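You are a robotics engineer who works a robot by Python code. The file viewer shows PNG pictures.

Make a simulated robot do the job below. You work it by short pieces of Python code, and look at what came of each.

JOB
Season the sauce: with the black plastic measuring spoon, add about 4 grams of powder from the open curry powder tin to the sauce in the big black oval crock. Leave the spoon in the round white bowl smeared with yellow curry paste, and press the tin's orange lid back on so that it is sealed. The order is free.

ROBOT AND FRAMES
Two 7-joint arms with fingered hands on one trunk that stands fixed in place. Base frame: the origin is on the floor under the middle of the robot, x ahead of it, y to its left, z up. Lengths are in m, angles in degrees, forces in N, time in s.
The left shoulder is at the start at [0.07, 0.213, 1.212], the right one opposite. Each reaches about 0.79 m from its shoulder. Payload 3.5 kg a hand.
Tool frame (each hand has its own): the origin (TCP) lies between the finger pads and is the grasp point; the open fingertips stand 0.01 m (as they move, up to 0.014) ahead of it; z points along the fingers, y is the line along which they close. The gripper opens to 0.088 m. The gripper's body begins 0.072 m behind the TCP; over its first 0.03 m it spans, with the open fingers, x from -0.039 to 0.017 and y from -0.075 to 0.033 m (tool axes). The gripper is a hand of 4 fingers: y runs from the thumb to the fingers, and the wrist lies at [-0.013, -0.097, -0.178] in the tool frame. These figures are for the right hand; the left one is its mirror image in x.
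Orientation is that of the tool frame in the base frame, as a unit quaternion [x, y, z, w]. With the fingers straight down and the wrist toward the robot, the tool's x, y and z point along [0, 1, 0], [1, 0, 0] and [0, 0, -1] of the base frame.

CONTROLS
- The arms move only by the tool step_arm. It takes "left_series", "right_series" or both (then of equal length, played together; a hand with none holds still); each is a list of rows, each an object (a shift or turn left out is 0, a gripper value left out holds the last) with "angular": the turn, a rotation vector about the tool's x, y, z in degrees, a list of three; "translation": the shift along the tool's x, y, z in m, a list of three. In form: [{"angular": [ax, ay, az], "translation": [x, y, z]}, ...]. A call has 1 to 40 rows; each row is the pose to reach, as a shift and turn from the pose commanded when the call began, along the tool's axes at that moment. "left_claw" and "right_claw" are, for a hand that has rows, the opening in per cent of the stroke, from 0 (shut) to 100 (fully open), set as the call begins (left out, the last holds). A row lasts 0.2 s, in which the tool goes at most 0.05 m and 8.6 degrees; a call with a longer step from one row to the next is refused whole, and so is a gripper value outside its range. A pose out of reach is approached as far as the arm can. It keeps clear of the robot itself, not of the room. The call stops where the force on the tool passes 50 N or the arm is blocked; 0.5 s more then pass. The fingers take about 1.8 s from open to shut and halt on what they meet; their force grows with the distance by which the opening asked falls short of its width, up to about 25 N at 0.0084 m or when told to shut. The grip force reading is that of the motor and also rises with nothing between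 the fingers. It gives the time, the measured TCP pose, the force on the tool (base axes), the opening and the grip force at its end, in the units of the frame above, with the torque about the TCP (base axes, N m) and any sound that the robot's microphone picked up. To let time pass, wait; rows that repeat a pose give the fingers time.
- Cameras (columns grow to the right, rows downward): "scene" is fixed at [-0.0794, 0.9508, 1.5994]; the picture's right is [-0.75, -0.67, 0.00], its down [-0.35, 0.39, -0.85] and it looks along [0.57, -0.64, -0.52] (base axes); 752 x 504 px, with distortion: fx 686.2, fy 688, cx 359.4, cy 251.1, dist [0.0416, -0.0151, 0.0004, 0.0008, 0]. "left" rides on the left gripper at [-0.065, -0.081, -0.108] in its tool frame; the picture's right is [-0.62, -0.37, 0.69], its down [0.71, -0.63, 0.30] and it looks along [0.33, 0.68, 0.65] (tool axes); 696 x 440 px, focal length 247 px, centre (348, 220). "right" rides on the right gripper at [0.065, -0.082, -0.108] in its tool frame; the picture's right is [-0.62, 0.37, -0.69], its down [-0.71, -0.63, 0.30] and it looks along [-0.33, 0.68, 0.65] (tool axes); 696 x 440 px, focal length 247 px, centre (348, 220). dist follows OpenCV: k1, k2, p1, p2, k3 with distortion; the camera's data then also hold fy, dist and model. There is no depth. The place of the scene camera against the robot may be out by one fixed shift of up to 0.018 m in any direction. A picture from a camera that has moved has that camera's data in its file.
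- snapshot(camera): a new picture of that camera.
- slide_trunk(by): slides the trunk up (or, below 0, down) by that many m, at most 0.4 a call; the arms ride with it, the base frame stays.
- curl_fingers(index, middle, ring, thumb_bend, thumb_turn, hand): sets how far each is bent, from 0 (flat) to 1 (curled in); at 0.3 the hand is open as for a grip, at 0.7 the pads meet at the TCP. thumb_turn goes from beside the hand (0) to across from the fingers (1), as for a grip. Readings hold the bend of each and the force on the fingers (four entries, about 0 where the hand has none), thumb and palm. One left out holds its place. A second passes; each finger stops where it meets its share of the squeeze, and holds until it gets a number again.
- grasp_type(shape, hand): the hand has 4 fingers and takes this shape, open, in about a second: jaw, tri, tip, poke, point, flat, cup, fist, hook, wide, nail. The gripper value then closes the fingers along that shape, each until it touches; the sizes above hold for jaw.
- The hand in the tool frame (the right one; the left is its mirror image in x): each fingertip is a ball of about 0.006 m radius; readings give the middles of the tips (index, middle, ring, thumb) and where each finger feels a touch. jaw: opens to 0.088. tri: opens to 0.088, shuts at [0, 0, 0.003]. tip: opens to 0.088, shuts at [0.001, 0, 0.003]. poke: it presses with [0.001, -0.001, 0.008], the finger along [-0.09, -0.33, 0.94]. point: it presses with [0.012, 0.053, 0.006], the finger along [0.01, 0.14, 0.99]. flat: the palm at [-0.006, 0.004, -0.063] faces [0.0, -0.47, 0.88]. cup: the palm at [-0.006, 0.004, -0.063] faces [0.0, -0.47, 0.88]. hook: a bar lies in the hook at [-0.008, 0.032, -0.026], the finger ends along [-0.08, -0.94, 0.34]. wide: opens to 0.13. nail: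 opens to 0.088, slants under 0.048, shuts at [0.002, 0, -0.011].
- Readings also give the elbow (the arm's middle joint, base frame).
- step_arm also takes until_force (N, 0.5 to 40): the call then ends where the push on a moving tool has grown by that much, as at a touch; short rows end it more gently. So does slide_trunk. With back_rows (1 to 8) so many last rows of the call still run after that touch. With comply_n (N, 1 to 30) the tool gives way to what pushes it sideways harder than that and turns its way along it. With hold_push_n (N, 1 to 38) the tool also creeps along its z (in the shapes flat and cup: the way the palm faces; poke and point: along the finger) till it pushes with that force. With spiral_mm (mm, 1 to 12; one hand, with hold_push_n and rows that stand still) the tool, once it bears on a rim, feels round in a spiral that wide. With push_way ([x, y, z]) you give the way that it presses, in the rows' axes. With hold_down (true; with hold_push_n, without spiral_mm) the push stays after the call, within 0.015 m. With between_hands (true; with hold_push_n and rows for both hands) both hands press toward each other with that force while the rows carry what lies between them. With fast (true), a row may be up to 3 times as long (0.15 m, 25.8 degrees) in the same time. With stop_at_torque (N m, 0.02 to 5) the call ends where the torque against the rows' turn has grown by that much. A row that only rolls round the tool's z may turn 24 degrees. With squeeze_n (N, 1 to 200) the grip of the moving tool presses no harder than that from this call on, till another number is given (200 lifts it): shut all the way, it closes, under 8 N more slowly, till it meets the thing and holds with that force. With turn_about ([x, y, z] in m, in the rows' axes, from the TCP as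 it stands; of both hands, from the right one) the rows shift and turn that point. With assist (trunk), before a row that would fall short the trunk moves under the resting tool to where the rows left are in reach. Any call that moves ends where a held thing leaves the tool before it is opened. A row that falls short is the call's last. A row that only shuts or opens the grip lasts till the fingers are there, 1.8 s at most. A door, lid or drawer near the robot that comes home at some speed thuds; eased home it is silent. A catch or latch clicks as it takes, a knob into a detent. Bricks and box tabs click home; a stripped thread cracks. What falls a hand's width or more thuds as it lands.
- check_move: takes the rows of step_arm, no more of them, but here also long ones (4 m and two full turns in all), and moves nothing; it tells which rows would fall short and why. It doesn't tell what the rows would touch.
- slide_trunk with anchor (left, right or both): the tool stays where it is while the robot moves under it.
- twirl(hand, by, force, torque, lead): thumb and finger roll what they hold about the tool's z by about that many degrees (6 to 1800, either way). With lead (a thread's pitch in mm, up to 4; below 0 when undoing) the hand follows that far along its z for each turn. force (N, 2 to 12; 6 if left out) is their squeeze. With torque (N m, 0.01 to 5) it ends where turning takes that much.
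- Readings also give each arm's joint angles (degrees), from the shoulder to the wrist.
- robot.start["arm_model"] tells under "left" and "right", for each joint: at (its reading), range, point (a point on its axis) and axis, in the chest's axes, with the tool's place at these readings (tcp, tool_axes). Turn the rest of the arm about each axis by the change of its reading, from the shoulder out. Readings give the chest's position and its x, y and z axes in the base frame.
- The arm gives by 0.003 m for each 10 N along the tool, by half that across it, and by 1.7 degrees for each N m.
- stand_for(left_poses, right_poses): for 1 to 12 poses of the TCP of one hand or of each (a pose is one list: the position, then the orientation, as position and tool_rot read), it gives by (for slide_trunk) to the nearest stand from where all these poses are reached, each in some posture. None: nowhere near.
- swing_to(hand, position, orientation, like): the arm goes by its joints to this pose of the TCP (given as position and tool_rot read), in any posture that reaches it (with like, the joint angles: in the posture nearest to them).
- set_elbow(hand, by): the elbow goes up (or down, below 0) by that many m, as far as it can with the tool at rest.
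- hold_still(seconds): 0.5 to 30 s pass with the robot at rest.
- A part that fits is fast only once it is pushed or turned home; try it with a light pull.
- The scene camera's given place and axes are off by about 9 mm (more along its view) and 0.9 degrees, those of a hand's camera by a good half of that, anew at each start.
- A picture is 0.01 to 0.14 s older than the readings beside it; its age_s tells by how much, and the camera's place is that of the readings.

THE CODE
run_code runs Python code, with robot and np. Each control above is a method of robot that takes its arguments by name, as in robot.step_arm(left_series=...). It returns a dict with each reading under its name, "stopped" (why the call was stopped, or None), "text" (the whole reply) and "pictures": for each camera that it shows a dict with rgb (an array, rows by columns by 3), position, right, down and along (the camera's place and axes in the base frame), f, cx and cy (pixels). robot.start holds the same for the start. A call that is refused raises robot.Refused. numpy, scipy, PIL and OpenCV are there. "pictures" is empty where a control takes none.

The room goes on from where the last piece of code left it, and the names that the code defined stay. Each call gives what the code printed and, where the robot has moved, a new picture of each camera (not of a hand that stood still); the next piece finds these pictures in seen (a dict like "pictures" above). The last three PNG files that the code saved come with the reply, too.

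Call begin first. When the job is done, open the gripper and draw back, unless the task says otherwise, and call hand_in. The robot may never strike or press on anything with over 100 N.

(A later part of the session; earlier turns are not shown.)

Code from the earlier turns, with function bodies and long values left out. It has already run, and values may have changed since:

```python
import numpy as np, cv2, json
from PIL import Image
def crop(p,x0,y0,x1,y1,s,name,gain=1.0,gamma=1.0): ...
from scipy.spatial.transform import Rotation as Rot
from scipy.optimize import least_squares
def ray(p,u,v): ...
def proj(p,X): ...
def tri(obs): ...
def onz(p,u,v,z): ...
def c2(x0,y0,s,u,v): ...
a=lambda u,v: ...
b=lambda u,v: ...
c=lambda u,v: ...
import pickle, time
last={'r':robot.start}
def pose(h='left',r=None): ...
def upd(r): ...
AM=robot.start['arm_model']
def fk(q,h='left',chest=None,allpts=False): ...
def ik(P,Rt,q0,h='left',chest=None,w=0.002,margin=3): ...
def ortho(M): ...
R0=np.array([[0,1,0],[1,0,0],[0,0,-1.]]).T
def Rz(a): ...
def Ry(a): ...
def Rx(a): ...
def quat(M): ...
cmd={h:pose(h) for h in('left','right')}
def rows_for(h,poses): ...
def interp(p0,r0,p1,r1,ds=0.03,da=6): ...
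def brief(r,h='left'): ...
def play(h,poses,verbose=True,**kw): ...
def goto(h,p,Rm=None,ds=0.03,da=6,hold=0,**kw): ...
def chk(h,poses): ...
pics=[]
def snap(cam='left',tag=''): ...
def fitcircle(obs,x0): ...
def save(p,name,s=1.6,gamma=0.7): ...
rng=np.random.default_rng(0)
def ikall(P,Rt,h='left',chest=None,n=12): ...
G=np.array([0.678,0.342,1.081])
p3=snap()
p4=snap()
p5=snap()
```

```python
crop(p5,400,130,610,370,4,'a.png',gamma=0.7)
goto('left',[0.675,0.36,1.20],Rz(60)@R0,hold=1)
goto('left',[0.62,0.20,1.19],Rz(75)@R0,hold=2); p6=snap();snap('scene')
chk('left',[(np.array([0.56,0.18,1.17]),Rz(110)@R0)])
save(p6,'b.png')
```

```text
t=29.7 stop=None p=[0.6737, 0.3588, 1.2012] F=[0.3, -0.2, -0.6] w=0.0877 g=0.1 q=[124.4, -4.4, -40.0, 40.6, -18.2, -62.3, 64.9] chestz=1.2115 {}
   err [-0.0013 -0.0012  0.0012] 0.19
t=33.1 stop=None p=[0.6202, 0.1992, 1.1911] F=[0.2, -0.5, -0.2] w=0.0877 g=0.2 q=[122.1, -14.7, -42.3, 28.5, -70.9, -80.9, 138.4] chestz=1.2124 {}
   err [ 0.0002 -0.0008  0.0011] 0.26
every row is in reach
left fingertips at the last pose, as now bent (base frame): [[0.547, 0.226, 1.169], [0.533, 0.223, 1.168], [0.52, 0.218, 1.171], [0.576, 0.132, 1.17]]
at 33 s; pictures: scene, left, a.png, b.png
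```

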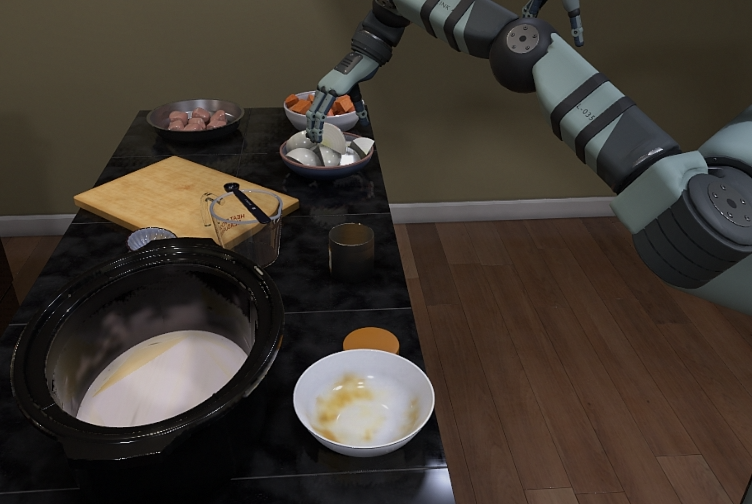

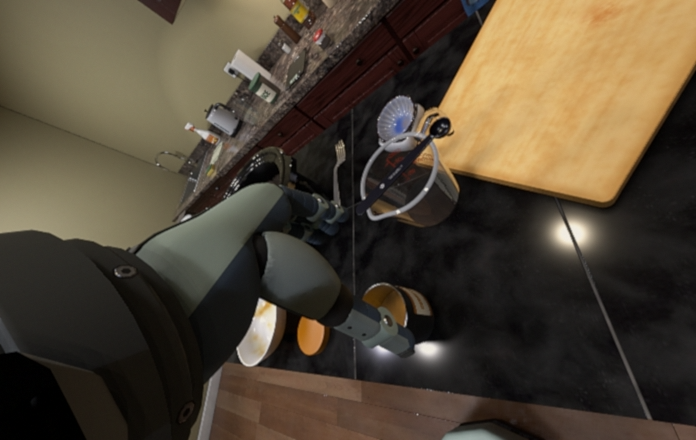

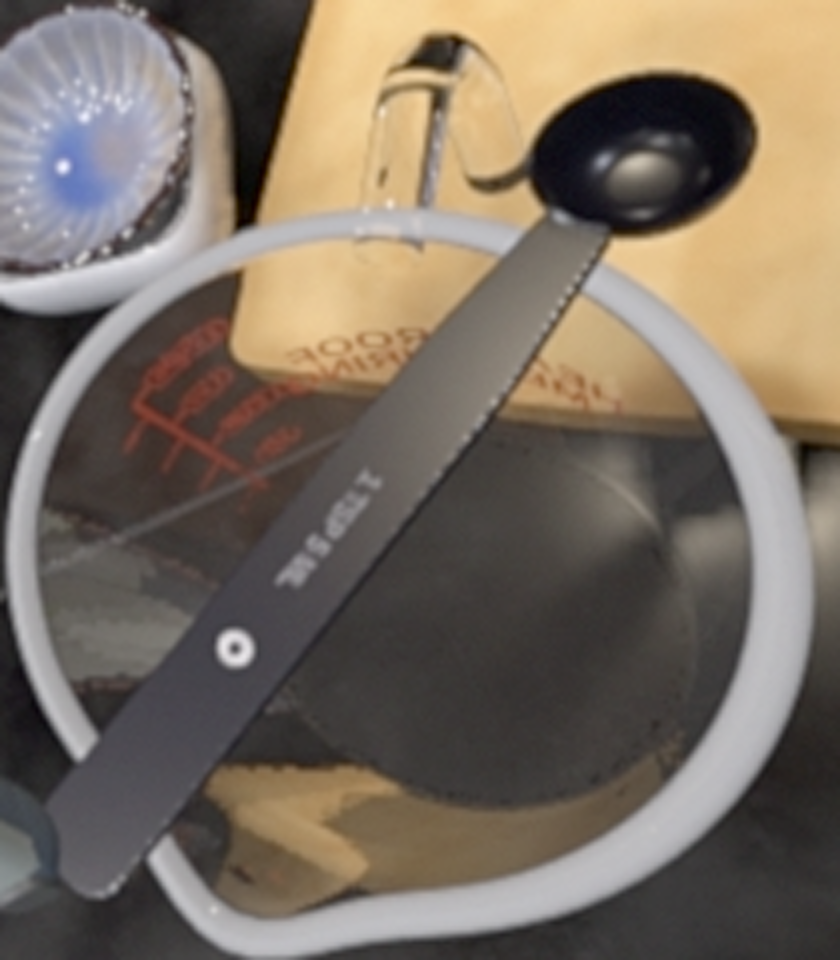

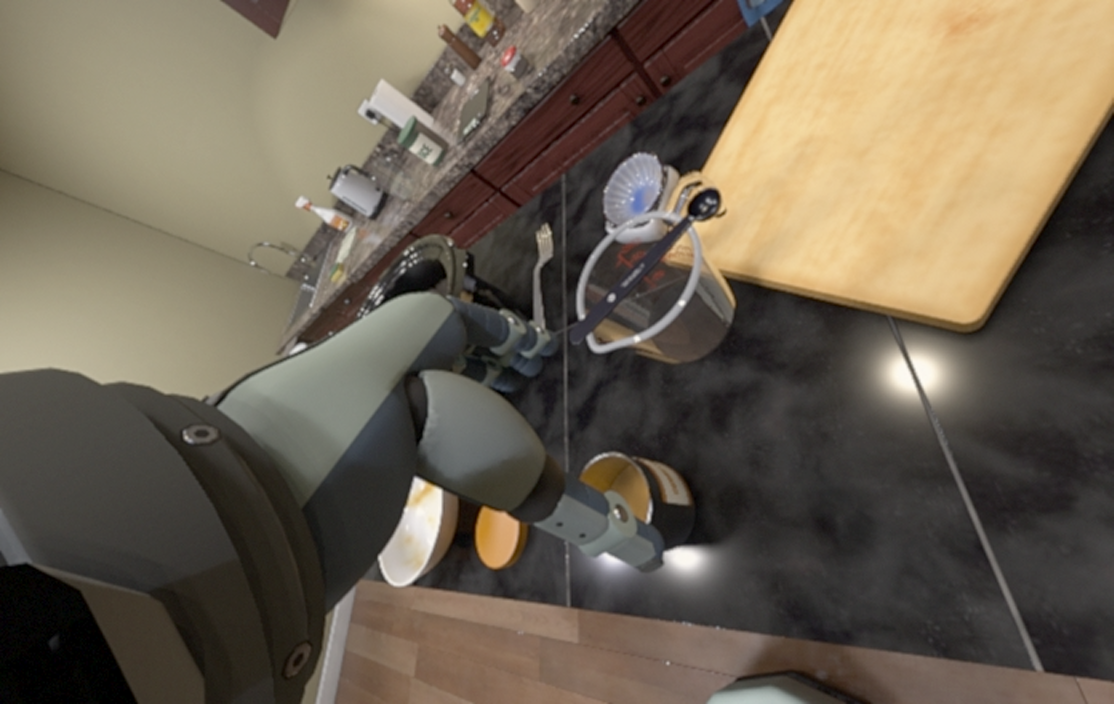

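```python
Rl=Rz(80)@R0@Ry(22)
print(Rl)
goto('left',[0.60,0.33,1.19],Rz(70)@R0,hold=0)
chk('left',[(np.array([0.60,0.33,1.135]),Rl)])
goto('left',[0.60,0.33,1.135],Rl,hold=2); p7=snap();snap('scene')
save(p7,'a.png')
```

```text
[[-0.9131  0.1736 -0.3689]
 [ 0.161   0.9848  0.065 ]
 [ 0.3746  0.     -0.9272]]
t=34.6 stop=None p=[0.5975, 0.3281, 1.1918] F=[0.8, -0.2, -0.8] w=0.0877 g=0.1 q=[116.3, -21.5, -90.1, 55.7, -77.3, -34.0, 113.9] chestz=1.2142 {}
   err [-0.0025 -0.0019  0.0018] 0.18
every row is in reach
left fingertips at the last pose, as now bent (base frame): [[0.612, 0.376, 1.132], [0.599, 0.379, 1.137], [0.587, 0.381, 1.145], [0.59, 0.279, 1.135]]
t=36.4 stop=None p=[0.6003, 0.3272, 1.1349] F=[-0.5, 0.5, -0.5] w=0.0877 g=0.0 q=[112.1, -3.2, -41.0, 25.3, -43.4, -95.1, 100.2] chestz=1.2137 {}
   err [ 0.0003 -0.0028 -0.0001] 0.18
at 36 s; pictures: scene, left, a.png
```

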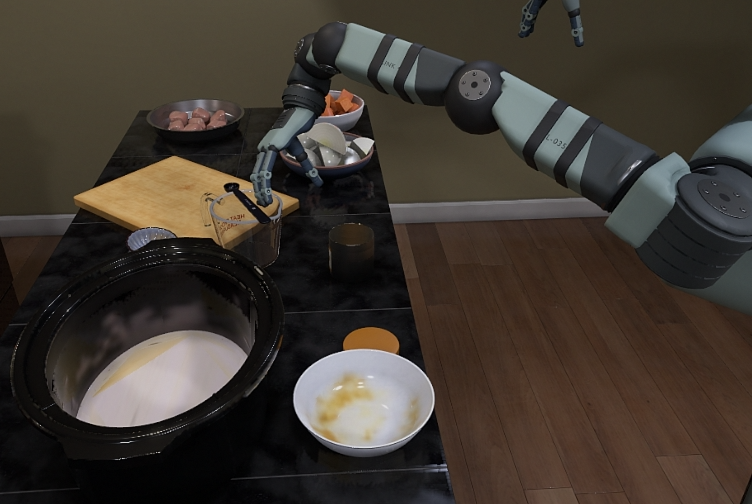

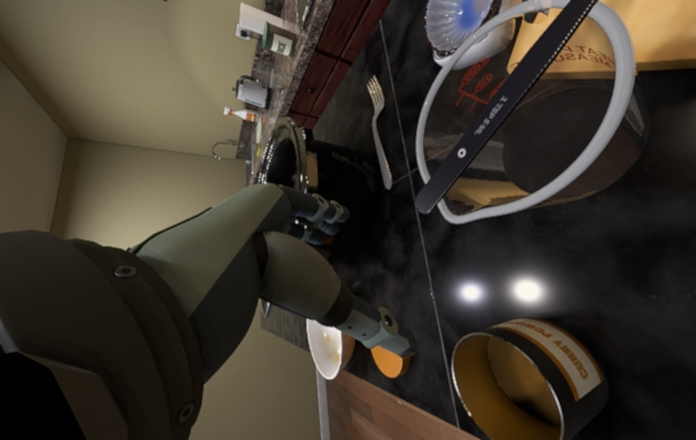

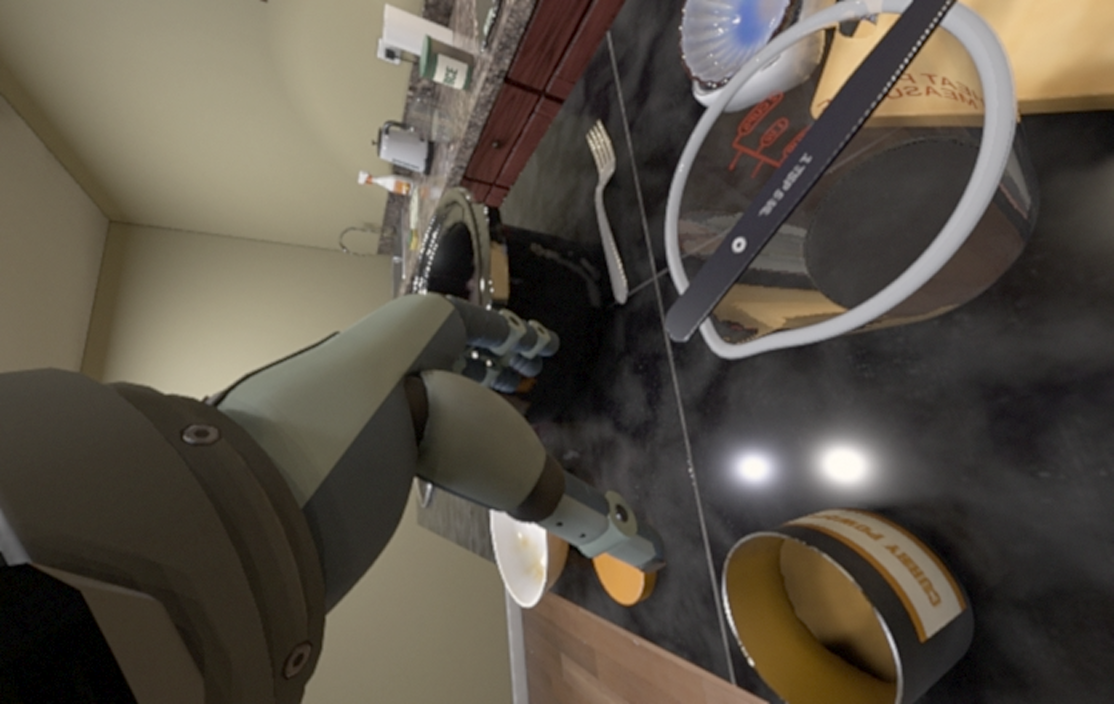

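```python
goto('left',[0.60,0.33,1.20],Rz(60)@R0)
goto('left',[0.52,0.33,1.16],Rz(20)@R0,hold=2); p8=snap();snap('scene')
goto('left',[0.47,0.28,1.14],Rz(-10)@R0@Rx(-15),hold=2); p9=snap();snap('scene')
goto('left',[0.36,0.42,1.14],Rz(-10)@R0,hold=2); p10=snap();snap('scene')
save(p8,'a.png');save(p9,'b.png');save(p10,'c.png')
```

```text
t=37.9 stop=None p=[0.6001, 0.328, 1.2019] F=[0.8, 0.0, 0.2] w=0.0877 g=0.0 q=[114.6, -22.0, -98.4, 57.8, -80.7, -22.7, 103.9] chestz=1.212 {}
   err [ 0.0001 -0.002   0.0019] 0.37
  !! off 0.0881 39.87 None
t=38.3 stop=None p=[0.5976, 0.3279, 1.2017] F=[0.0, 0.5, 0.2] w=0.0877 g=0.1 q=[114.6, -22.0, -98.5, 57.9, -80.7, -22.7, 103.9] chestz=1.2122 {}
   err [ 0.0776 -0.0021  0.0417] 39.87
  !! off 0.1499 71.29 None
t=38.5 stop=None p=[0.598, 0.3279, 1.2015] F=[-0.2, -1.0, -0.3] w=0.0877 g=0.0 q=[114.6, -22.0, -98.4, 57.8, -80.7, -22.8, 103.9] chestz=1.2121 {}
   err [0.128  0.0479 0.0615] 71.29
  !! off 0.2625 69.87 None
t=38.8 stop=None p=[0.598, 0.328, 1.2015] F=[0.5, -0.8, 0.7] w=0.0877 g=0.0 q=[114.6, -22.0, -98.4, 57.9, -80.7, -22.8, 103.9] chestz=1.2121 {}
   err [ 0.238  -0.092   0.0615] 69.87
at 39 s; pictures: scene, left, a.png, b.png, c.png
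```

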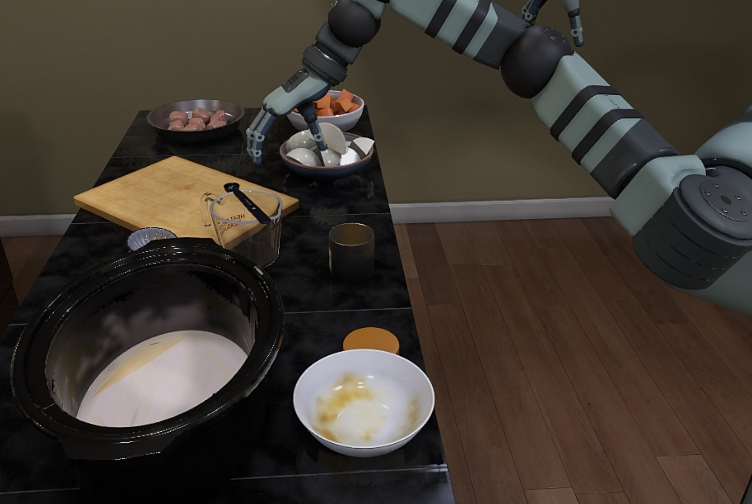

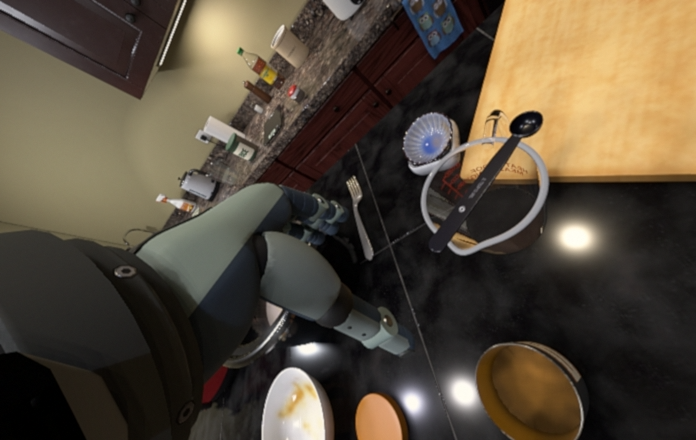

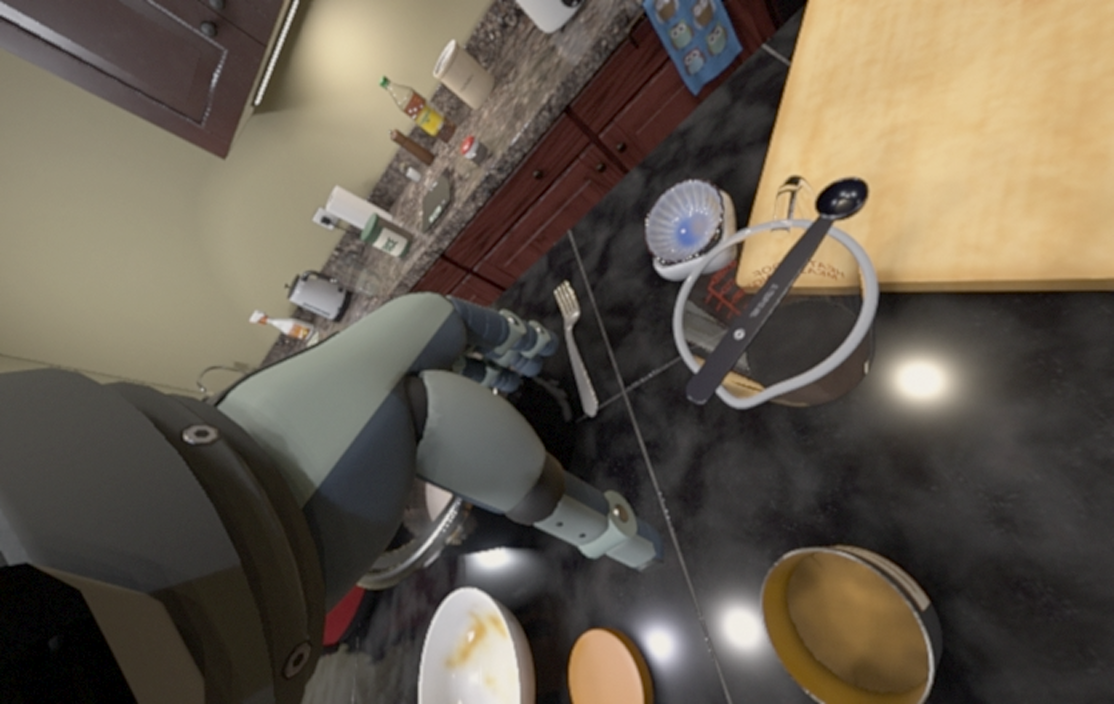

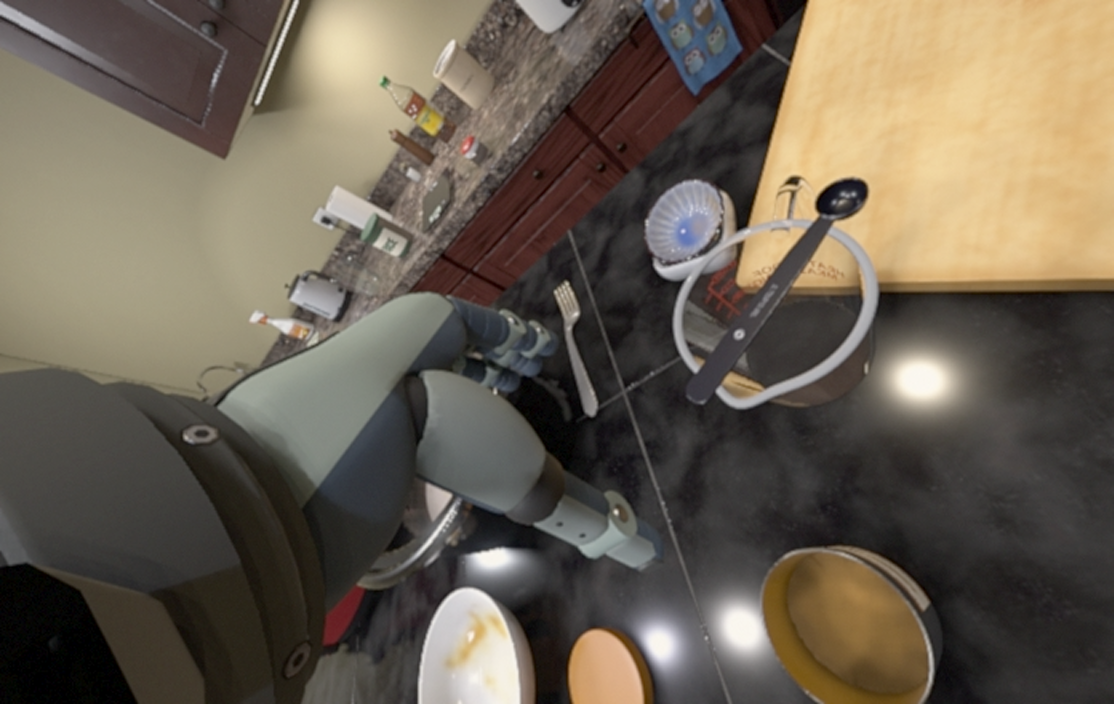

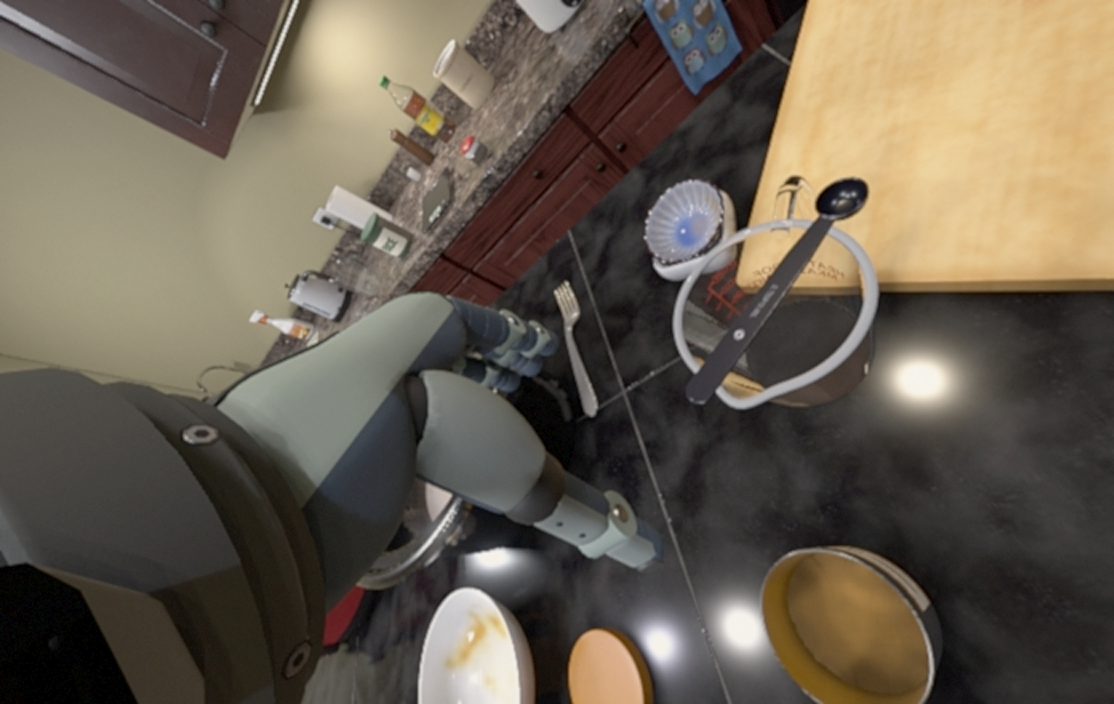

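```python
print(last['r']['text'])
chk('left',[(np.array([0.52,0.33,1.16]),Rz(20)@R0)])
```

```text
time: 38.8
left_position: [0.598, 0.328, 1.2015]
left_tool_rot: [0.26, 0.966, 0.001, -0.002]
left_force: [0.5, -0.8, 0.7]
left_moment: [-0.03, 0.0, 0.02]
left_width: 0.0877
left_grasp_force: 0.0
left_shape: jaw
left_bend: [0.3, 0.3, 0.3, 0.3, 0.97]
left_finger forces: [0.0, 0.0, 0.1, 0.0, 0.0, 0.1]
left_fingertips: [[-0.0055, 0.05, 0.0025], [0.0092, 0.0493, 0.003], [0.023, 0.0498, -0.0009], [0.0003, -0.0505, 0.0005]]
left_joint angles: [114.6, -22.0, -98.4, 57.9, -80.7, -22.8, 103.9]
left_elbow: [0.329, 0.1293, 1.3328]
left hand out of reach, approached as far as the arm can: row 1 (row 1: the arm would meet the robot's body; short by 0.022 m and 6.0 degrees)
right_position: [0.4384, -0.1211, 1.3014]
right_tool_rot: [0.706, 0.708, 0.0, 0.001]
right_force: [-0.4, 0.1, -0.3]
right_moment: [0.0, 0.0, -0.03]
right_width: 0.0873
right_grasp_force: 0.0
right_shape: jaw
right_bend: [0.3, 0.3, 0.3, 0.3, 0.97]
right_finger forces: [0.0, 0.0, 0.1, 0.0, 0.0, 0.1]
right_fingertips: [[0.0054, 0.0499, 0.0023], [-0.0087, 0.0495, 0.0029], [-0.0229, 0.0495, 0.0003], [-0.0004, -0.0504, 0.0003]]
right_joint angles: [166.3, 24.1, 60.0, 103.9, 69.6, -31.4, -14.1]
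right_elbow: [0.1507, -0.3099, 1.4795]
left joints allow a turn about the tool's z of: [0.0, -10.0]
trunk travel left (down, up): [-0.775, 0.065]
chest position: [0.0031, 0.0, 1.2121]
chest axes: [[1.0, 0.0, -0.0031], [0.0, 1.0, 0.0002], [0.0031, -0.0002, 1.0]]
left hand would fall short: row 1 (row 1: the arm would meet the robot's body; short by 0.088 m and 40.0 degrees; another posture of the arm reaches the last pose; with assist the robot looks for a place from which the rows are in reach)
left fingertips at the last pose, as now bent (base frame): [[0.569, 0.341, 1.157], [0.565, 0.355, 1.156], [0.56, 0.368, 1.159], [0.474, 0.312, 1.157]]
at 39 s; pictures: scene
```

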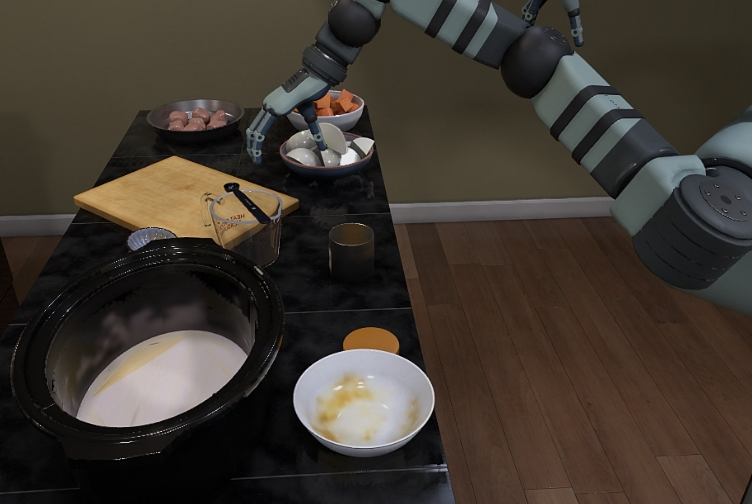

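```python
class Short(Exception): pass
def play(h,poses,verbose=True,soft=False,**kw):
    r=None
    for i in range(0,len(poses),40):
        ch=poses[i:i+40]
        r=upd(robot.step_arm(**{h+'_series':rows_for(h,ch)},**kw))
        pm,rm=pose(h)
        ep=np.linalg.norm(pm-ch[-1][0]); ea=np.degrees(Rot.from_matrix(rm.T@ch[-1][1]).magnitude())
        extra=[l for l in r['text'].split('\n') if not l.startswith(('time','left_','right_','trunk','chest'))]
        if extra: print('  NOTE',extra)
        if r['stopped'] or ep>0.005 or ea>2 or 'hold_push_n' in kw or 'comply_n' in kw or any('out of reach' in l for l in extra):
            cmd[h]=(pm,rm)
            print('  !! off',round(ep,4),round(ea,2),r['stopped']); brief(r,h)
            if not soft: raise Short()
            return r
        cmd[h]=ch[-1]
    if verbose: brief(r,h); print('   err',pm-poses[-1][0],round(ea,2))
    return r
r=upd(robot.set_elbow(hand='left',by=0.08)); brief(r); print(r['left_elbow'],[l for l in r['text'].split('\n') if not l.startswith(('time','left_','right_','trunk','chest'))])
cmd['left']=pose()
chk('left',[(np.array([0.52,0.33,1.16]),Rz(20)@R0)])
```

```text
t=39.3 stop=None p=[0.598, 0.328, 1.2014] F=[-0.3, 0.2, -0.3] w=0.0877 g=0.1 q=[114.6, -22.0, -98.4, 57.9, -80.7, -22.8, 103.9] chestz=1.2121 {}
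[0.329, 0.1293, 1.3328] ['left hand out of reach, approached as far as the arm can: row 1']
left hand would fall short: row 1 (row 1: the arm would meet the robot's body; short by 0.088 m and 40.0 degrees; another posture of the arm reaches the last pose; with assist the robot looks for a place from which the rows are in reach)
left fingertips at the last pose, as now bent (base frame): [[0.569, 0.341, 1.157], [0.565, 0.355, 1.156], [0.56, 0.368, 1.159], [0.474, 0.312, 1.157]]
at 39 s; pictures: scene
```

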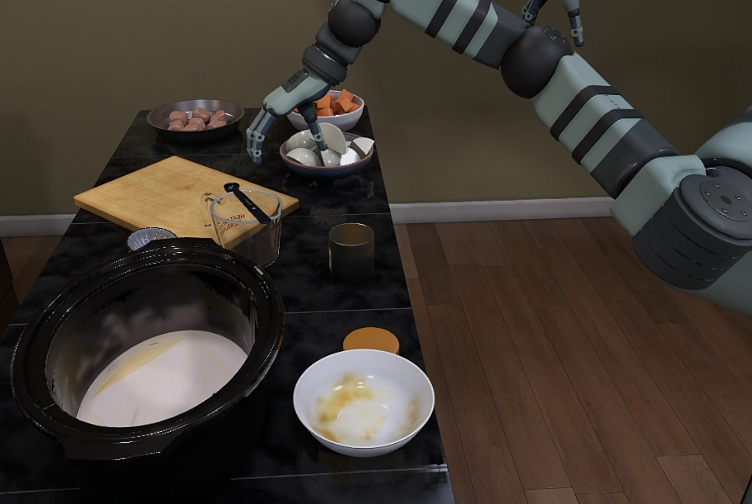

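```python
def notes(r): return [l for l in r['text'].split('\n') if not l.startswith(('time','left_','right_','trunk','chest'))]
def swing(h,p,Rm,like=None):
    kw={} if like is None else {'like':[float(x) for x in like]}
    r=upd(robot.swing_to(hand=h,position=[float(x) for x in p],orientation=quat(Rm),**kw)); brief(r,h); print(notes(r))
    cmd[h]=pose(h); return r
P=np.array([0.58,0.38,1.23]);Rm=Rz(30)@R0
q,ep,ea=ik(P,Rm,[140,0,-40,75,-20,-40,30]);print(q,ep,ea)
swing('left',P,Rm,q)
```

```text
[149.2307  -5.8669 -38.5869  81.3355 -23.9907 -34.5556  26.5833] 2.0443678653446603e-06 0.0007503562782476994
t=42.2 stop=None p=[0.5792, 0.3809, 1.2305] F=[0.2, -0.3, 0.3] w=0.0877 g=0.1 q=[150.2, -6.0, -37.8, 82.4, -22.8, -34.4, 25.7] chestz=1.2118 {}
[]
at 42 s; pictures: scene, left
```

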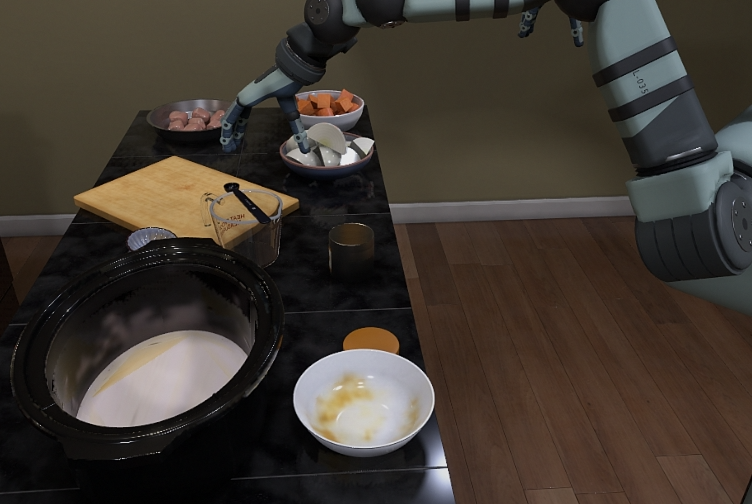

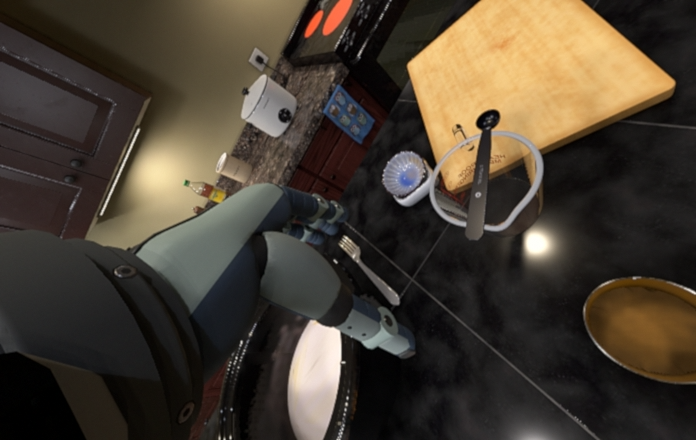

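```python
pics[:]=[p for p in pics if p is not p9 and p is not p10]
snap();snap('scene')
goto('left',[0.52,0.34,1.16],Rz(15)@R0,hold=2); p9=snap();snap('scene')
goto('left',[0.49,0.32,1.15],Rz(-10)@R0@Rx(15),hold=2); p10=snap();snap('scene')
goto('left',[0.37,0.45,1.16],Rz(-10)@R0,hold=2); p11=snap();snap('scene')
save(p9,'a.png');save(p10,'b.png');save(p11,'c.png')
```

```text
NOTE ["left joints allow a turn about the tool's z of: [90.0, -20.0]"]
t=43.5 stop=None p=[0.521, 0.3366, 1.16] F=[0.8, -0.1, -0.1] w=0.0877 g=0.1 q=[155.6, -10.8, -37.4, 108.1, -29.5, -14.6, 9.5] chestz=1.2118 {}
   err [ 0.001  -0.0034  0.    ] 0.36
  NOTE ["left joints allow a turn about the tool's z of: [60.0, -30.0]"]
t=45.3 stop=None p=[0.4914, 0.3171, 1.1499] F=[0.3, -1.6, -0.2] w=0.0877 g=0.0 q=[153.2, -4.4, -37.4, 99.4, -41.4, -33.9, -8.3] chestz=1.2118 {}
   err [ 0.0014 -0.0029 -0.0001] 0.25
  NOTE ["left joints allow a turn about the tool's z of: [70.0, -50.0]"]
t=47.2 stop=None p=[0.3718, 0.4487, 1.1602] F=[0.5, -0.3, 0.6] w=0.0877 g=0.1 q=[157.5, 6.5, -73.1, 112.5, -65.2, -24.0, -35.8] chestz=1.2125 {}
   err [ 0.0018 -0.0013  0.0002] 0.37
at 47 s; pictures: scene, left, a.png, b.png, c.png
```

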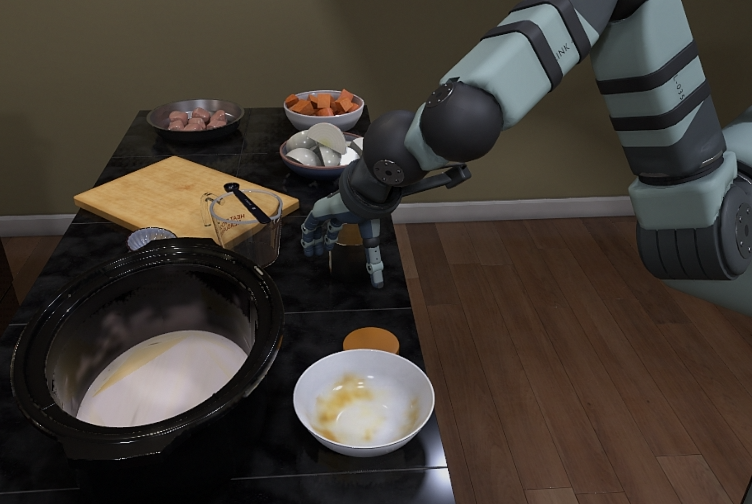

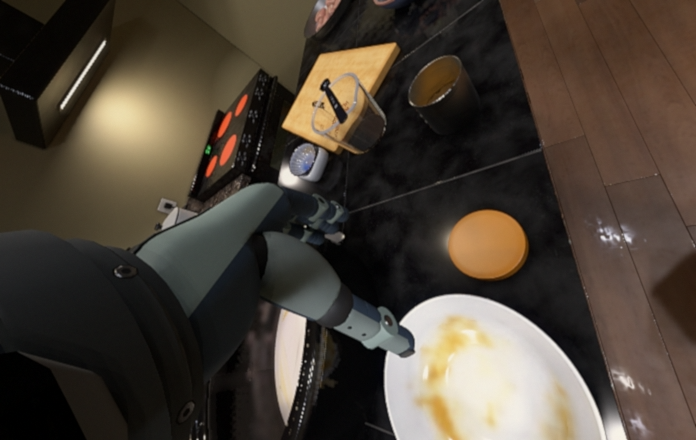

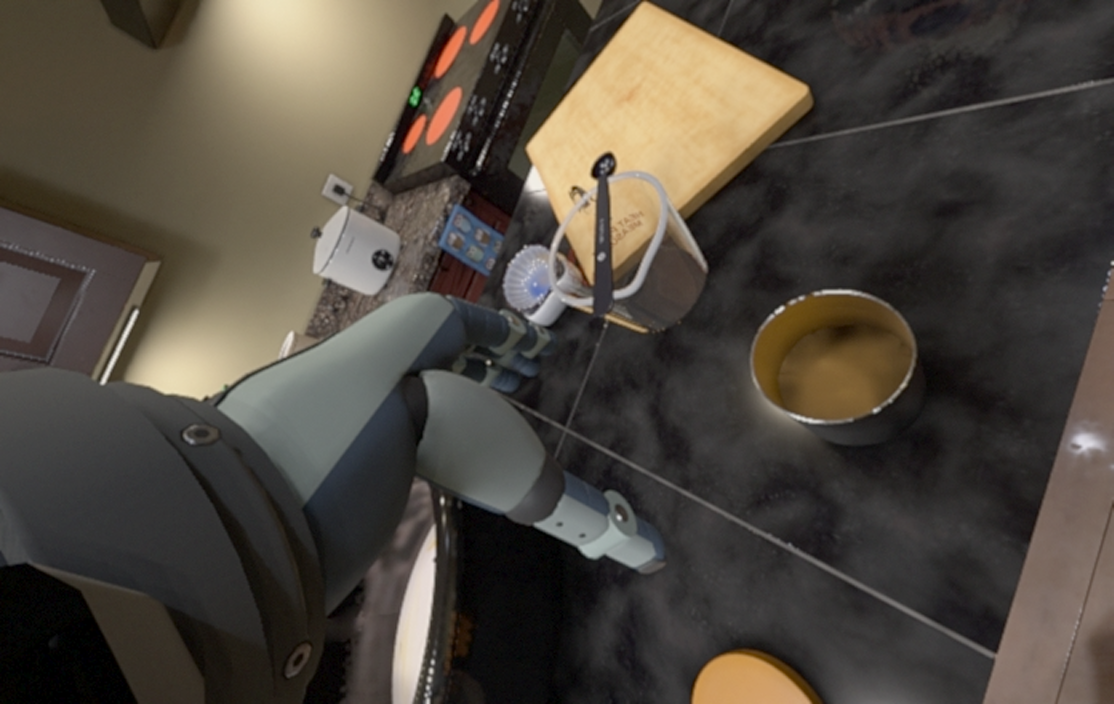

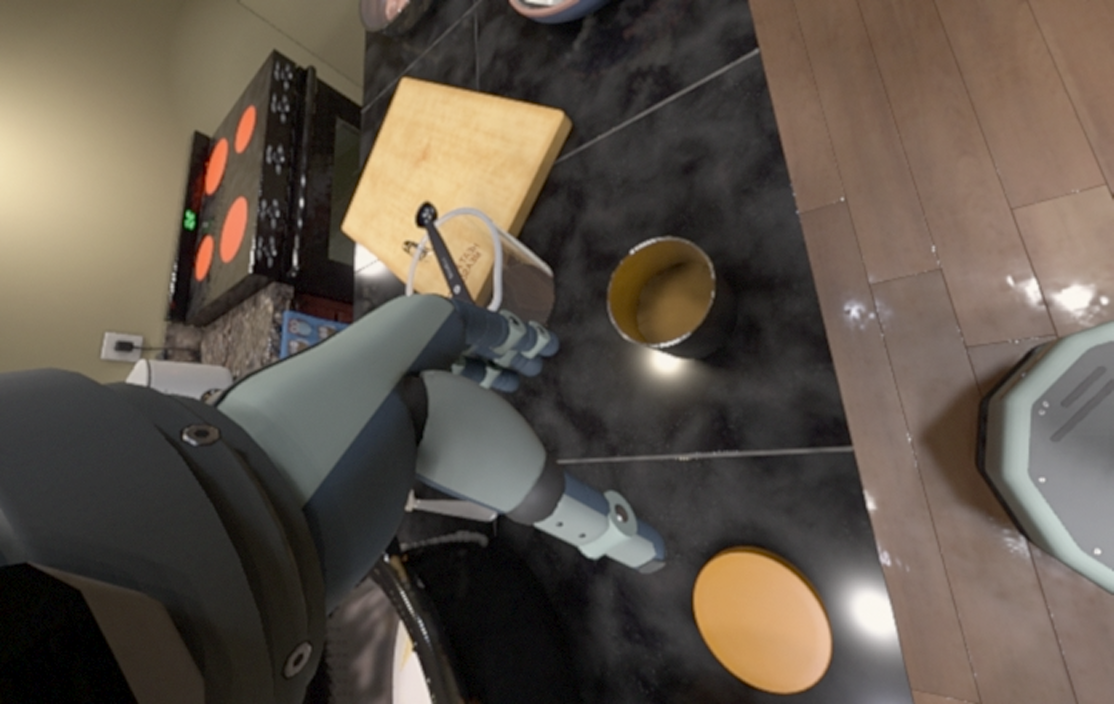

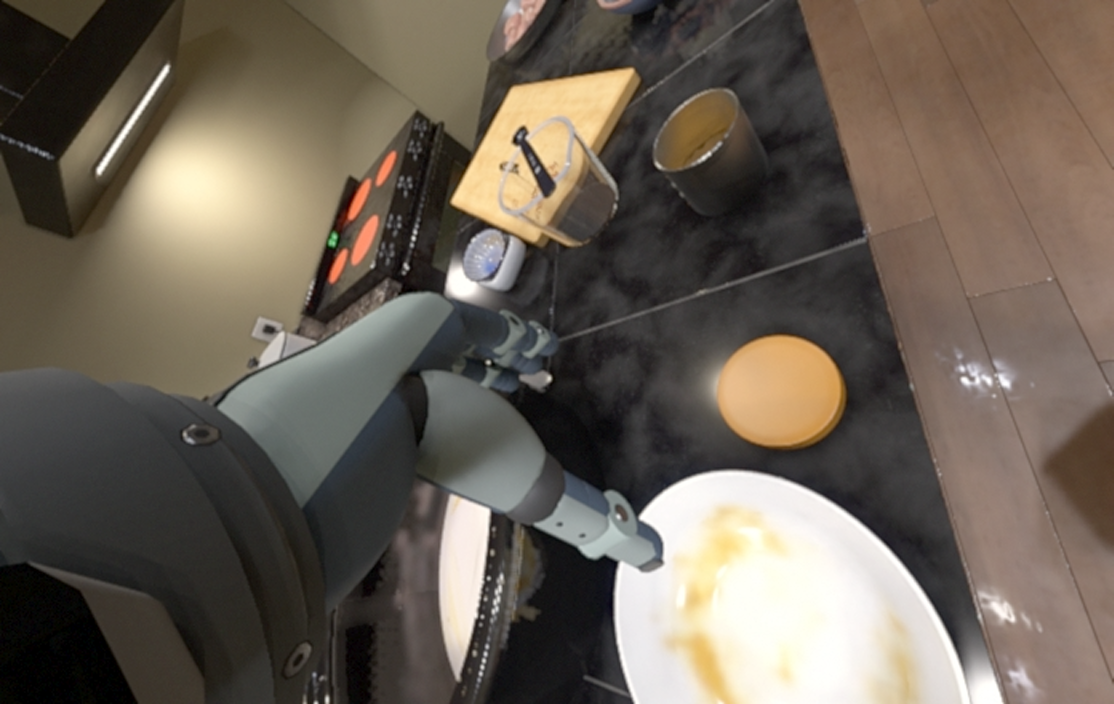

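```python
LP=[p for p in pics if p['cam']=='left']
print(len(LP),[round(p['age_s'],3) for p in LP])
# hand mask for left cam (jaw open)
hm=np.full((440,696),255,np.uint8)
poly=np.array([[0,220],[125,235],[250,175],[290,178],[355,195],[355,250],[335,255],[360,290],[425,325],[425,365],[390,365],[265,315],[215,390],[195,440],[0,440]])
cv2.fillPoly(hm,[poly],0)
sift=cv2.SIFT_create(nfeatures=5000,contrastThreshold=0.015)
def feats(p,mask=None):
    g=cv2.cvtColor(p['rgb'],cv2.COLOR_RGB2GRAY).astype(np.float32)/255
    g=(g**0.6*255).astype(np.uint8)
    g=cv2.resize(g,None,fx=2,fy=2,interpolation=cv2.INTER_CUBIC)
    m=None if mask is None else cv2.resize(mask,None,fx=2,fy=2,interpolation=cv2.INTER_NEAREST)
    k,d=sift.detectAndCompute(g,m)
    return np.array([((x.pt[0]+.5)/2-.5,(x.pt[1]+.5)/2-.5) for x in k]),d
FE=[feats(p,hm) for p in LP]
def camR(p): return np.array([p['right'],p['down'],p['along']]).T
def corr(p,x):
    Rc=ortho(camR(p)); q=dict(p)
    q['position']=np.array(p['position'])+Rc@x[:3]
    Rn=Rc@Rot.from_rotvec(x[3:6]).as_matrix()
    q['right'],q['down'],q['along']=Rn.T
    if len(x)>6: q['cx']=p['cx']+x[6];q['cy']=p['cy']+x[7]
    return q
def rays(p,uv):
    uv=np.atleast_2d(np.array(uv,float))
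    if p.get('dist') is not None:
        K=np.array([[p['f'],0,p['cx']],[0,p.get('fy',p['f']),p['cy']],[0,0,1]])
        xy=cv2.undistortPoints(uv[:,None,:],K,np.array(p['dist']))[:,0]
    else: xy=(uv-[p['cx'],p['cy']])/p['f']
    d=np.c_[xy,np.ones(len(xy))]@camR(p).T
    return d/np.linalg.norm(d,axis=1)[:,None]
def epi(pa,pb,ua,ub):
    da,db=rays(pa,ua),rays(pb,ub); t=pb['position']-pa['position']; t=t/np.linalg.norm(t)
    na=np.cross(t,da);nb=np.cross(t,db)
    return (na*db).sum(1)/np.sqrt((na**2).sum(1)+(nb**2).sum(1))*247
bf=cv2.BFMatcher()
M=[]
for i in range(len(LP)):
    for j in range(i+1,len(LP)):
        if np.linalg.norm(LP[i]['position']-LP[j]['position'])<0.01: continue
        ms=[m for m,n in bf.knnMatch(FE[i][1],FE[j][1],k=2) if m.distance<0.7*n.distance]
        if not ms: continue
        ua=FE[i][0][[m.queryIdx for m in ms]];ub=FE[j][0][[m.trainIdx for m in ms]]
        e=epi(LP[i],LP[j],ua,ub); ok=np.abs(e)<6
        if ok.sum()>=8: M.append((i,j,ua[ok],ub[ok],np.array([(m.queryIdx,m.trainIdx) for m in ms])[ok]))
print(len(M),sum(len(m[2]) for m in M))
def res(x):
    C=[corr(p,x) for p in LP]
    return np.concatenate([epi(C[i],C[j],ua,ub) for i,j,ua,ub,_ in M]+[x[:3]/0.005*0.3,x[3:6]/0.01*0.3])
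print(np.median(np.abs(res(np.zeros(6)))))
s=least_squares(res,np.zeros(6),loss='cauchy',f_scale=0.4,x_scale=0.005)
print(s.x[:3],np.degrees(s.x[3:]),np.median(np.abs(s.fun)))
xL=s.x
```

```text
13 [0.042, 0.041, 0.033, 0.045, 0.052, 0.046, 0.052, 0.04, 0.034, 0.042, 0.026, 0.05, 0.041]
59 8149
0.3703621084790009
[-0.0031 -0.0043 -0.0113] [-0.4217 -0.0423 -0.8116] 0.164611677326015
at 47 s; pictures: none, as the robot has not moved
```

```python
C=[corr(p,xL) for p in LP]
# logo in each view
def sheet(items,name,half=24,s=5,cols=5,gamma=0.7,marks=True):
    ims=[]
    for p,(u,v),*more in items:
        Mx=np.array([[s,0,half*s-u*s],[0,s,half*s-v*s]],float)
        im=cv2.warpAffine(p['rgb'],Mx,(2*half*s,2*half*s),flags=cv2.INTER_CUBIC)
        im=((im/255.)**gamma*255).astype(np.uint8).copy()
        if marks: cv2.circle(im,(half*s,half*s),2,(255,0,0),-1)
        for mm in more:
            for (a_,b_) in np.atleast_2d(mm): cv2.circle(im,(int(round((a_-u+half)*s)),int(round((b_-v+half)*s))),1,(0,255,0),-1)
        cv2.putText(im,str(len(ims)),(3,14),0,0.5,(255,255,0),1)
        ims.append(im)
    while len(ims)%cols: ims.append(np.zeros_like(ims[0]))
    Image.fromarray(np.vstack([np.hstack(ims[i:i+cols]) for i in range(0,len(ims),cols)])).save(name)
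Xl,e=tri([(C[3],754.5/1.6,323.5/1.6),(C[4],728.5/1.6,436/1.6),(C[5],458.3,291.7),(C[6],611/1.6,297/1.6),(C[7],462,153)]);print(Xl,e)
def blob(p,u,v,rad):
    g=cv2.cvtColor(p['rgb'],cv2.COLOR_RGB2GRAY).astype(float)
    yy,xx=np.mgrid[:g.shape[0],:g.shape[1]]
    for it in range(6):
        m=(xx-u)**2+(yy-v)**2<rad**2
        t=(g[m].max()+np.percentile(g[m],25))/2*0.9
        w=np.clip(g-t,0,20)*m
        u,v=(w*xx).sum()/w.sum(),(w*yy).sum()/w.sum()
    return u,v
logo=[]
for i,p in enumerate(C):
    u,v=proj(p,Xl)[0]; d=np.linalg.norm(Xl-p['position'])
    logo.append(blob(p,u,v,max(3,0.0055*247/d))); print(i,np.array(logo[-1])-[u,v],d)
sheet([(p,l) for p,l in zip(C,logo)],'a.png')
```

```text
[0.6813 0.3359 1.0816] [0.0005 0.0005 0.001  0.0003 0.001 ]
0 [-0.164   0.8567] 0.5153985643626368
1 [0.5261 0.0337] 0.4169589995600624
2 [-0.4392  0.0518] 0.3216471169387766
3 [ 0.0257 -0.1115] 0.26156321601727495
4 [ 0.2403 -0.4368] 0.24707129257567387
5 [ 0.3164 -1.5442] 0.18623984993141657
6 [-0.2121  0.2873] 0.3306094880471146
7 [-2.2744  0.1683] 0.17738750616463667
8 [-0.2958 -0.6518] 0.2730046522946796
9 [-0.102 -0.428] 0.30645618388376566
10 [0.62   0.3884] 0.3121415732756427
11 [ 0.8349 -0.0433] 0.3344612519584683
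12 [0.5812 1.8456] 0.4542316400426932
at 47 s; pictures: a.png
```

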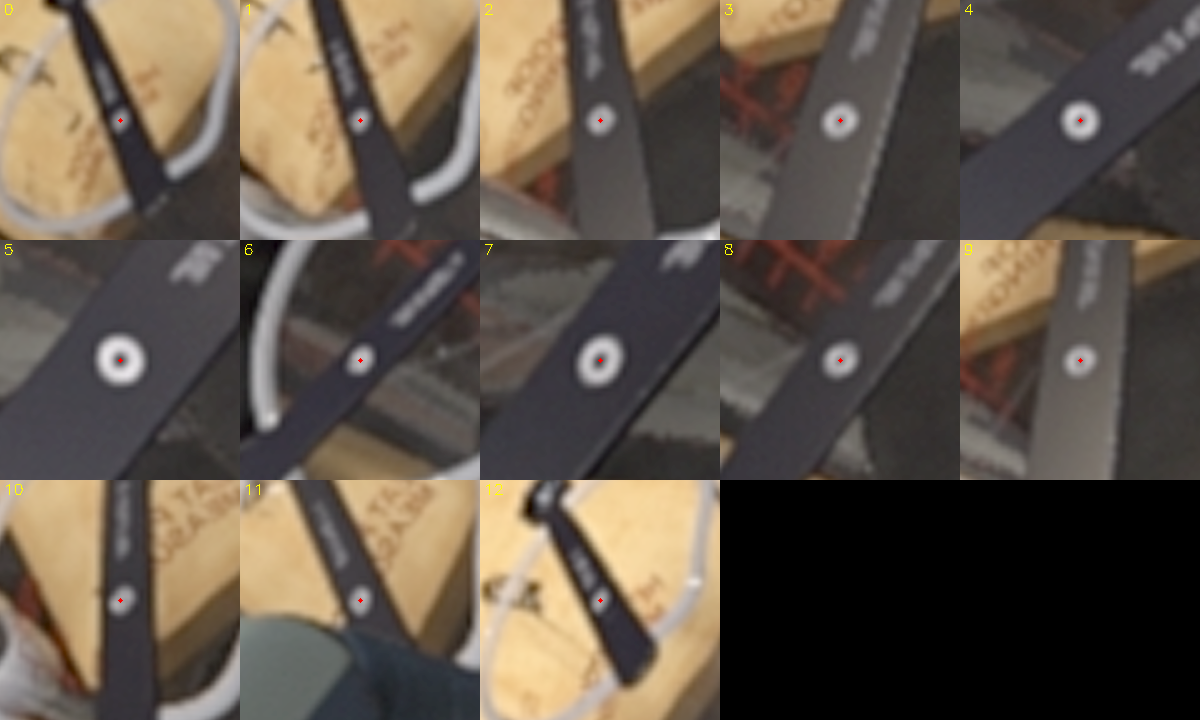

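```python
from scipy.sparse import lil_matrix
def tracks_from(M,FE):
    par={}
    def find(a):
        while par.setdefault(a,a)!=a: a=par[a]
        return a
    for i,j,ua,ub,idx in M:
        e=epi(C[i],C[j],ua,ub)
        for (a_,b_),ee in zip(idx,e):
            if abs(ee)<1.5: par[find((i,a_))]=find((j,b_))
    T={}
    for k in list(par): T.setdefault(find(k),[]).append(k)
    return [t for t in T.values() if len(t)>=3 and len(set(k[0] for k in t))==len(t)]
T=tracks_from(M,FE)
obs=[];X0=[]
for t in T:
    o=[(C[i],*FE[i][0][k]) for i,k in t]
    X,e=tri(o)
    dd=np.array([np.linalg.norm(X-q[0]['position']) for q in o])
    if (e/dd*247).max()<2 and dd.max()<5 and dd.min()>0.1 and all((X-q[0]['position'])@q[0]['along']>0 for q in o):
        for i,k in t: obs.append((i,len(X0),*FE[i][0][k],1.0))
        X0.append(X)
for i,l in enumerate(logo):
    obs.append((i,len(X0),*l,3.0))
X0.append(Xl)
X0=np.array(X0);obs=np.array(obs);print(len(X0),len(obs),(X0[:,0]<1.1).sum())
ci=obs[:,0].astype(int);pi_=obs[:,1].astype(int);nv=len(LP)
def unpack(x): return x[:6],x[6:6+6*nv].reshape(nv,6),x[6+6*nv:].reshape(-1,3)
def resb(x):
    h,dv,X=unpack(x); out=np.zeros((len(obs),2))
    for i in range(nv):
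        m=ci==i; out[m]=(proj(corr(LP[i],h+dv[i]),X[pi_[m]])-obs[m,2:4])*obs[m,4:5]
    r=out/0.3; n=np.linalg.norm(r,axis=1,keepdims=True); r=r*np.sqrt(2*2.25*np.log1p(n**2/2.25/2))/np.maximum(n,1e-9)
    return np.r_[r.ravel(),(dv/np.array([.0005]*3+[.002]*3)).ravel(),h/np.array([.006]*3+[.01]*3)]
x0=np.r_[xL,np.zeros(6*nv),X0.ravel()]
Sp=lil_matrix((2*len(obs)+6*nv+6,len(x0)),dtype=int)
for k in range(len(obs)):
    Sp[2*k:2*k+2,:6]=1;Sp[2*k:2*k+2,6+6*ci[k]:12+6*ci[k]]=1;Sp[2*k:2*k+2,6+6*nv+3*pi_[k]:9+6*nv+3*pi_[k]]=1
for k in range(6*nv): Sp[2*len(obs)+k,6+k]=1
for k in range(6): Sp[2*len(obs)+6*nv+k,k]=1
t0=time.time()
s=least_squares(resb,x0,jac_sparsity=Sp,x_scale='jac',max_nfev=60,tr_options={'atol':1e-10,'btol':1e-10,'maxiter':3000})
h,dv,XB=unpack(s.x);print(time.time()-t0,s.cost,s.nfev,h[:3],np.degrees(h[3:]));print(np.c_[dv[:,:3]*1000,np.degrees(dv[:,3:])].round(2));print(XB[-1])
near=XB[(XB[:,0]<1.1)&(XB[:,2]>0.9)&(XB[:,2]<1.02)]
print(np.histogram(near[:,2],bins=np.arange(0.96,1.02,0.002)))
```

```text
1268 4882 545
9.242722272872925 2157.2589059863803 28 [-0.0033 -0.0018 -0.0126] [-0.0114  0.0092 -0.5188]
[[-0.15  0.34  0.04  0.03 -0.03  0.02]
 [-0.27  0.5   0.14 -0.03 -0.   -0.04]
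 [ 0.89 -0.64  0.81 -0.04 -0.03  0.08]
 [-0.12 -0.12  0.46  0.04  0.04 -0.04]
 [-0.44 -0.33 -0.86  0.05  0.01  0.07]
 [-0.    0.58  0.49  0.12  0.1  -0.03]
 [ 0.12  0.12  0.48 -0.06 -0.02 -0.02]
 [ 0.37 -0.23 -0.6   0.    0.09  0.05]
 [ 0.06  0.44 -0.18 -0.01 -0.03  0.01]
 [-0.35 -0.11 -0.08 -0.02  0.04  0.01]
 [-0.55 -0.03  0.19 -0.01 -0.02 -0.08]
 [ 0.69  0.38  0.01 -0.02 -0.08  0.01]
 [-0.28 -0.91 -0.99 -0.04 -0.05 -0.06]]
[0.6805 0.3354 1.0809]
(array([  2,   1,   0,   0,   1,   4,   1,   6,  56, 114,  22,   7,   6,   6,   2,   4,   5,   4,   3,   0,   0,   0,   1,   0,   3,   4,   0,   3,   1,   3]), array([0.96 , 0.962, 0.964, 0.966, 0.968, 0.97 , 0.972, 0.974, 0.976, 0.978, 0.98 , 0.982, 0.984, 0.986, 0.988, 0.99 , 0.992, 0.994, 0.996, 0.998, 1.   ,
       1.002, 1.004, 1.006, 1.008, 1.01 , 1.012, 1.014, 1.016, 1.018, 1.02 ]))
at 47 s; pictures: none, as the robot has not moved
```

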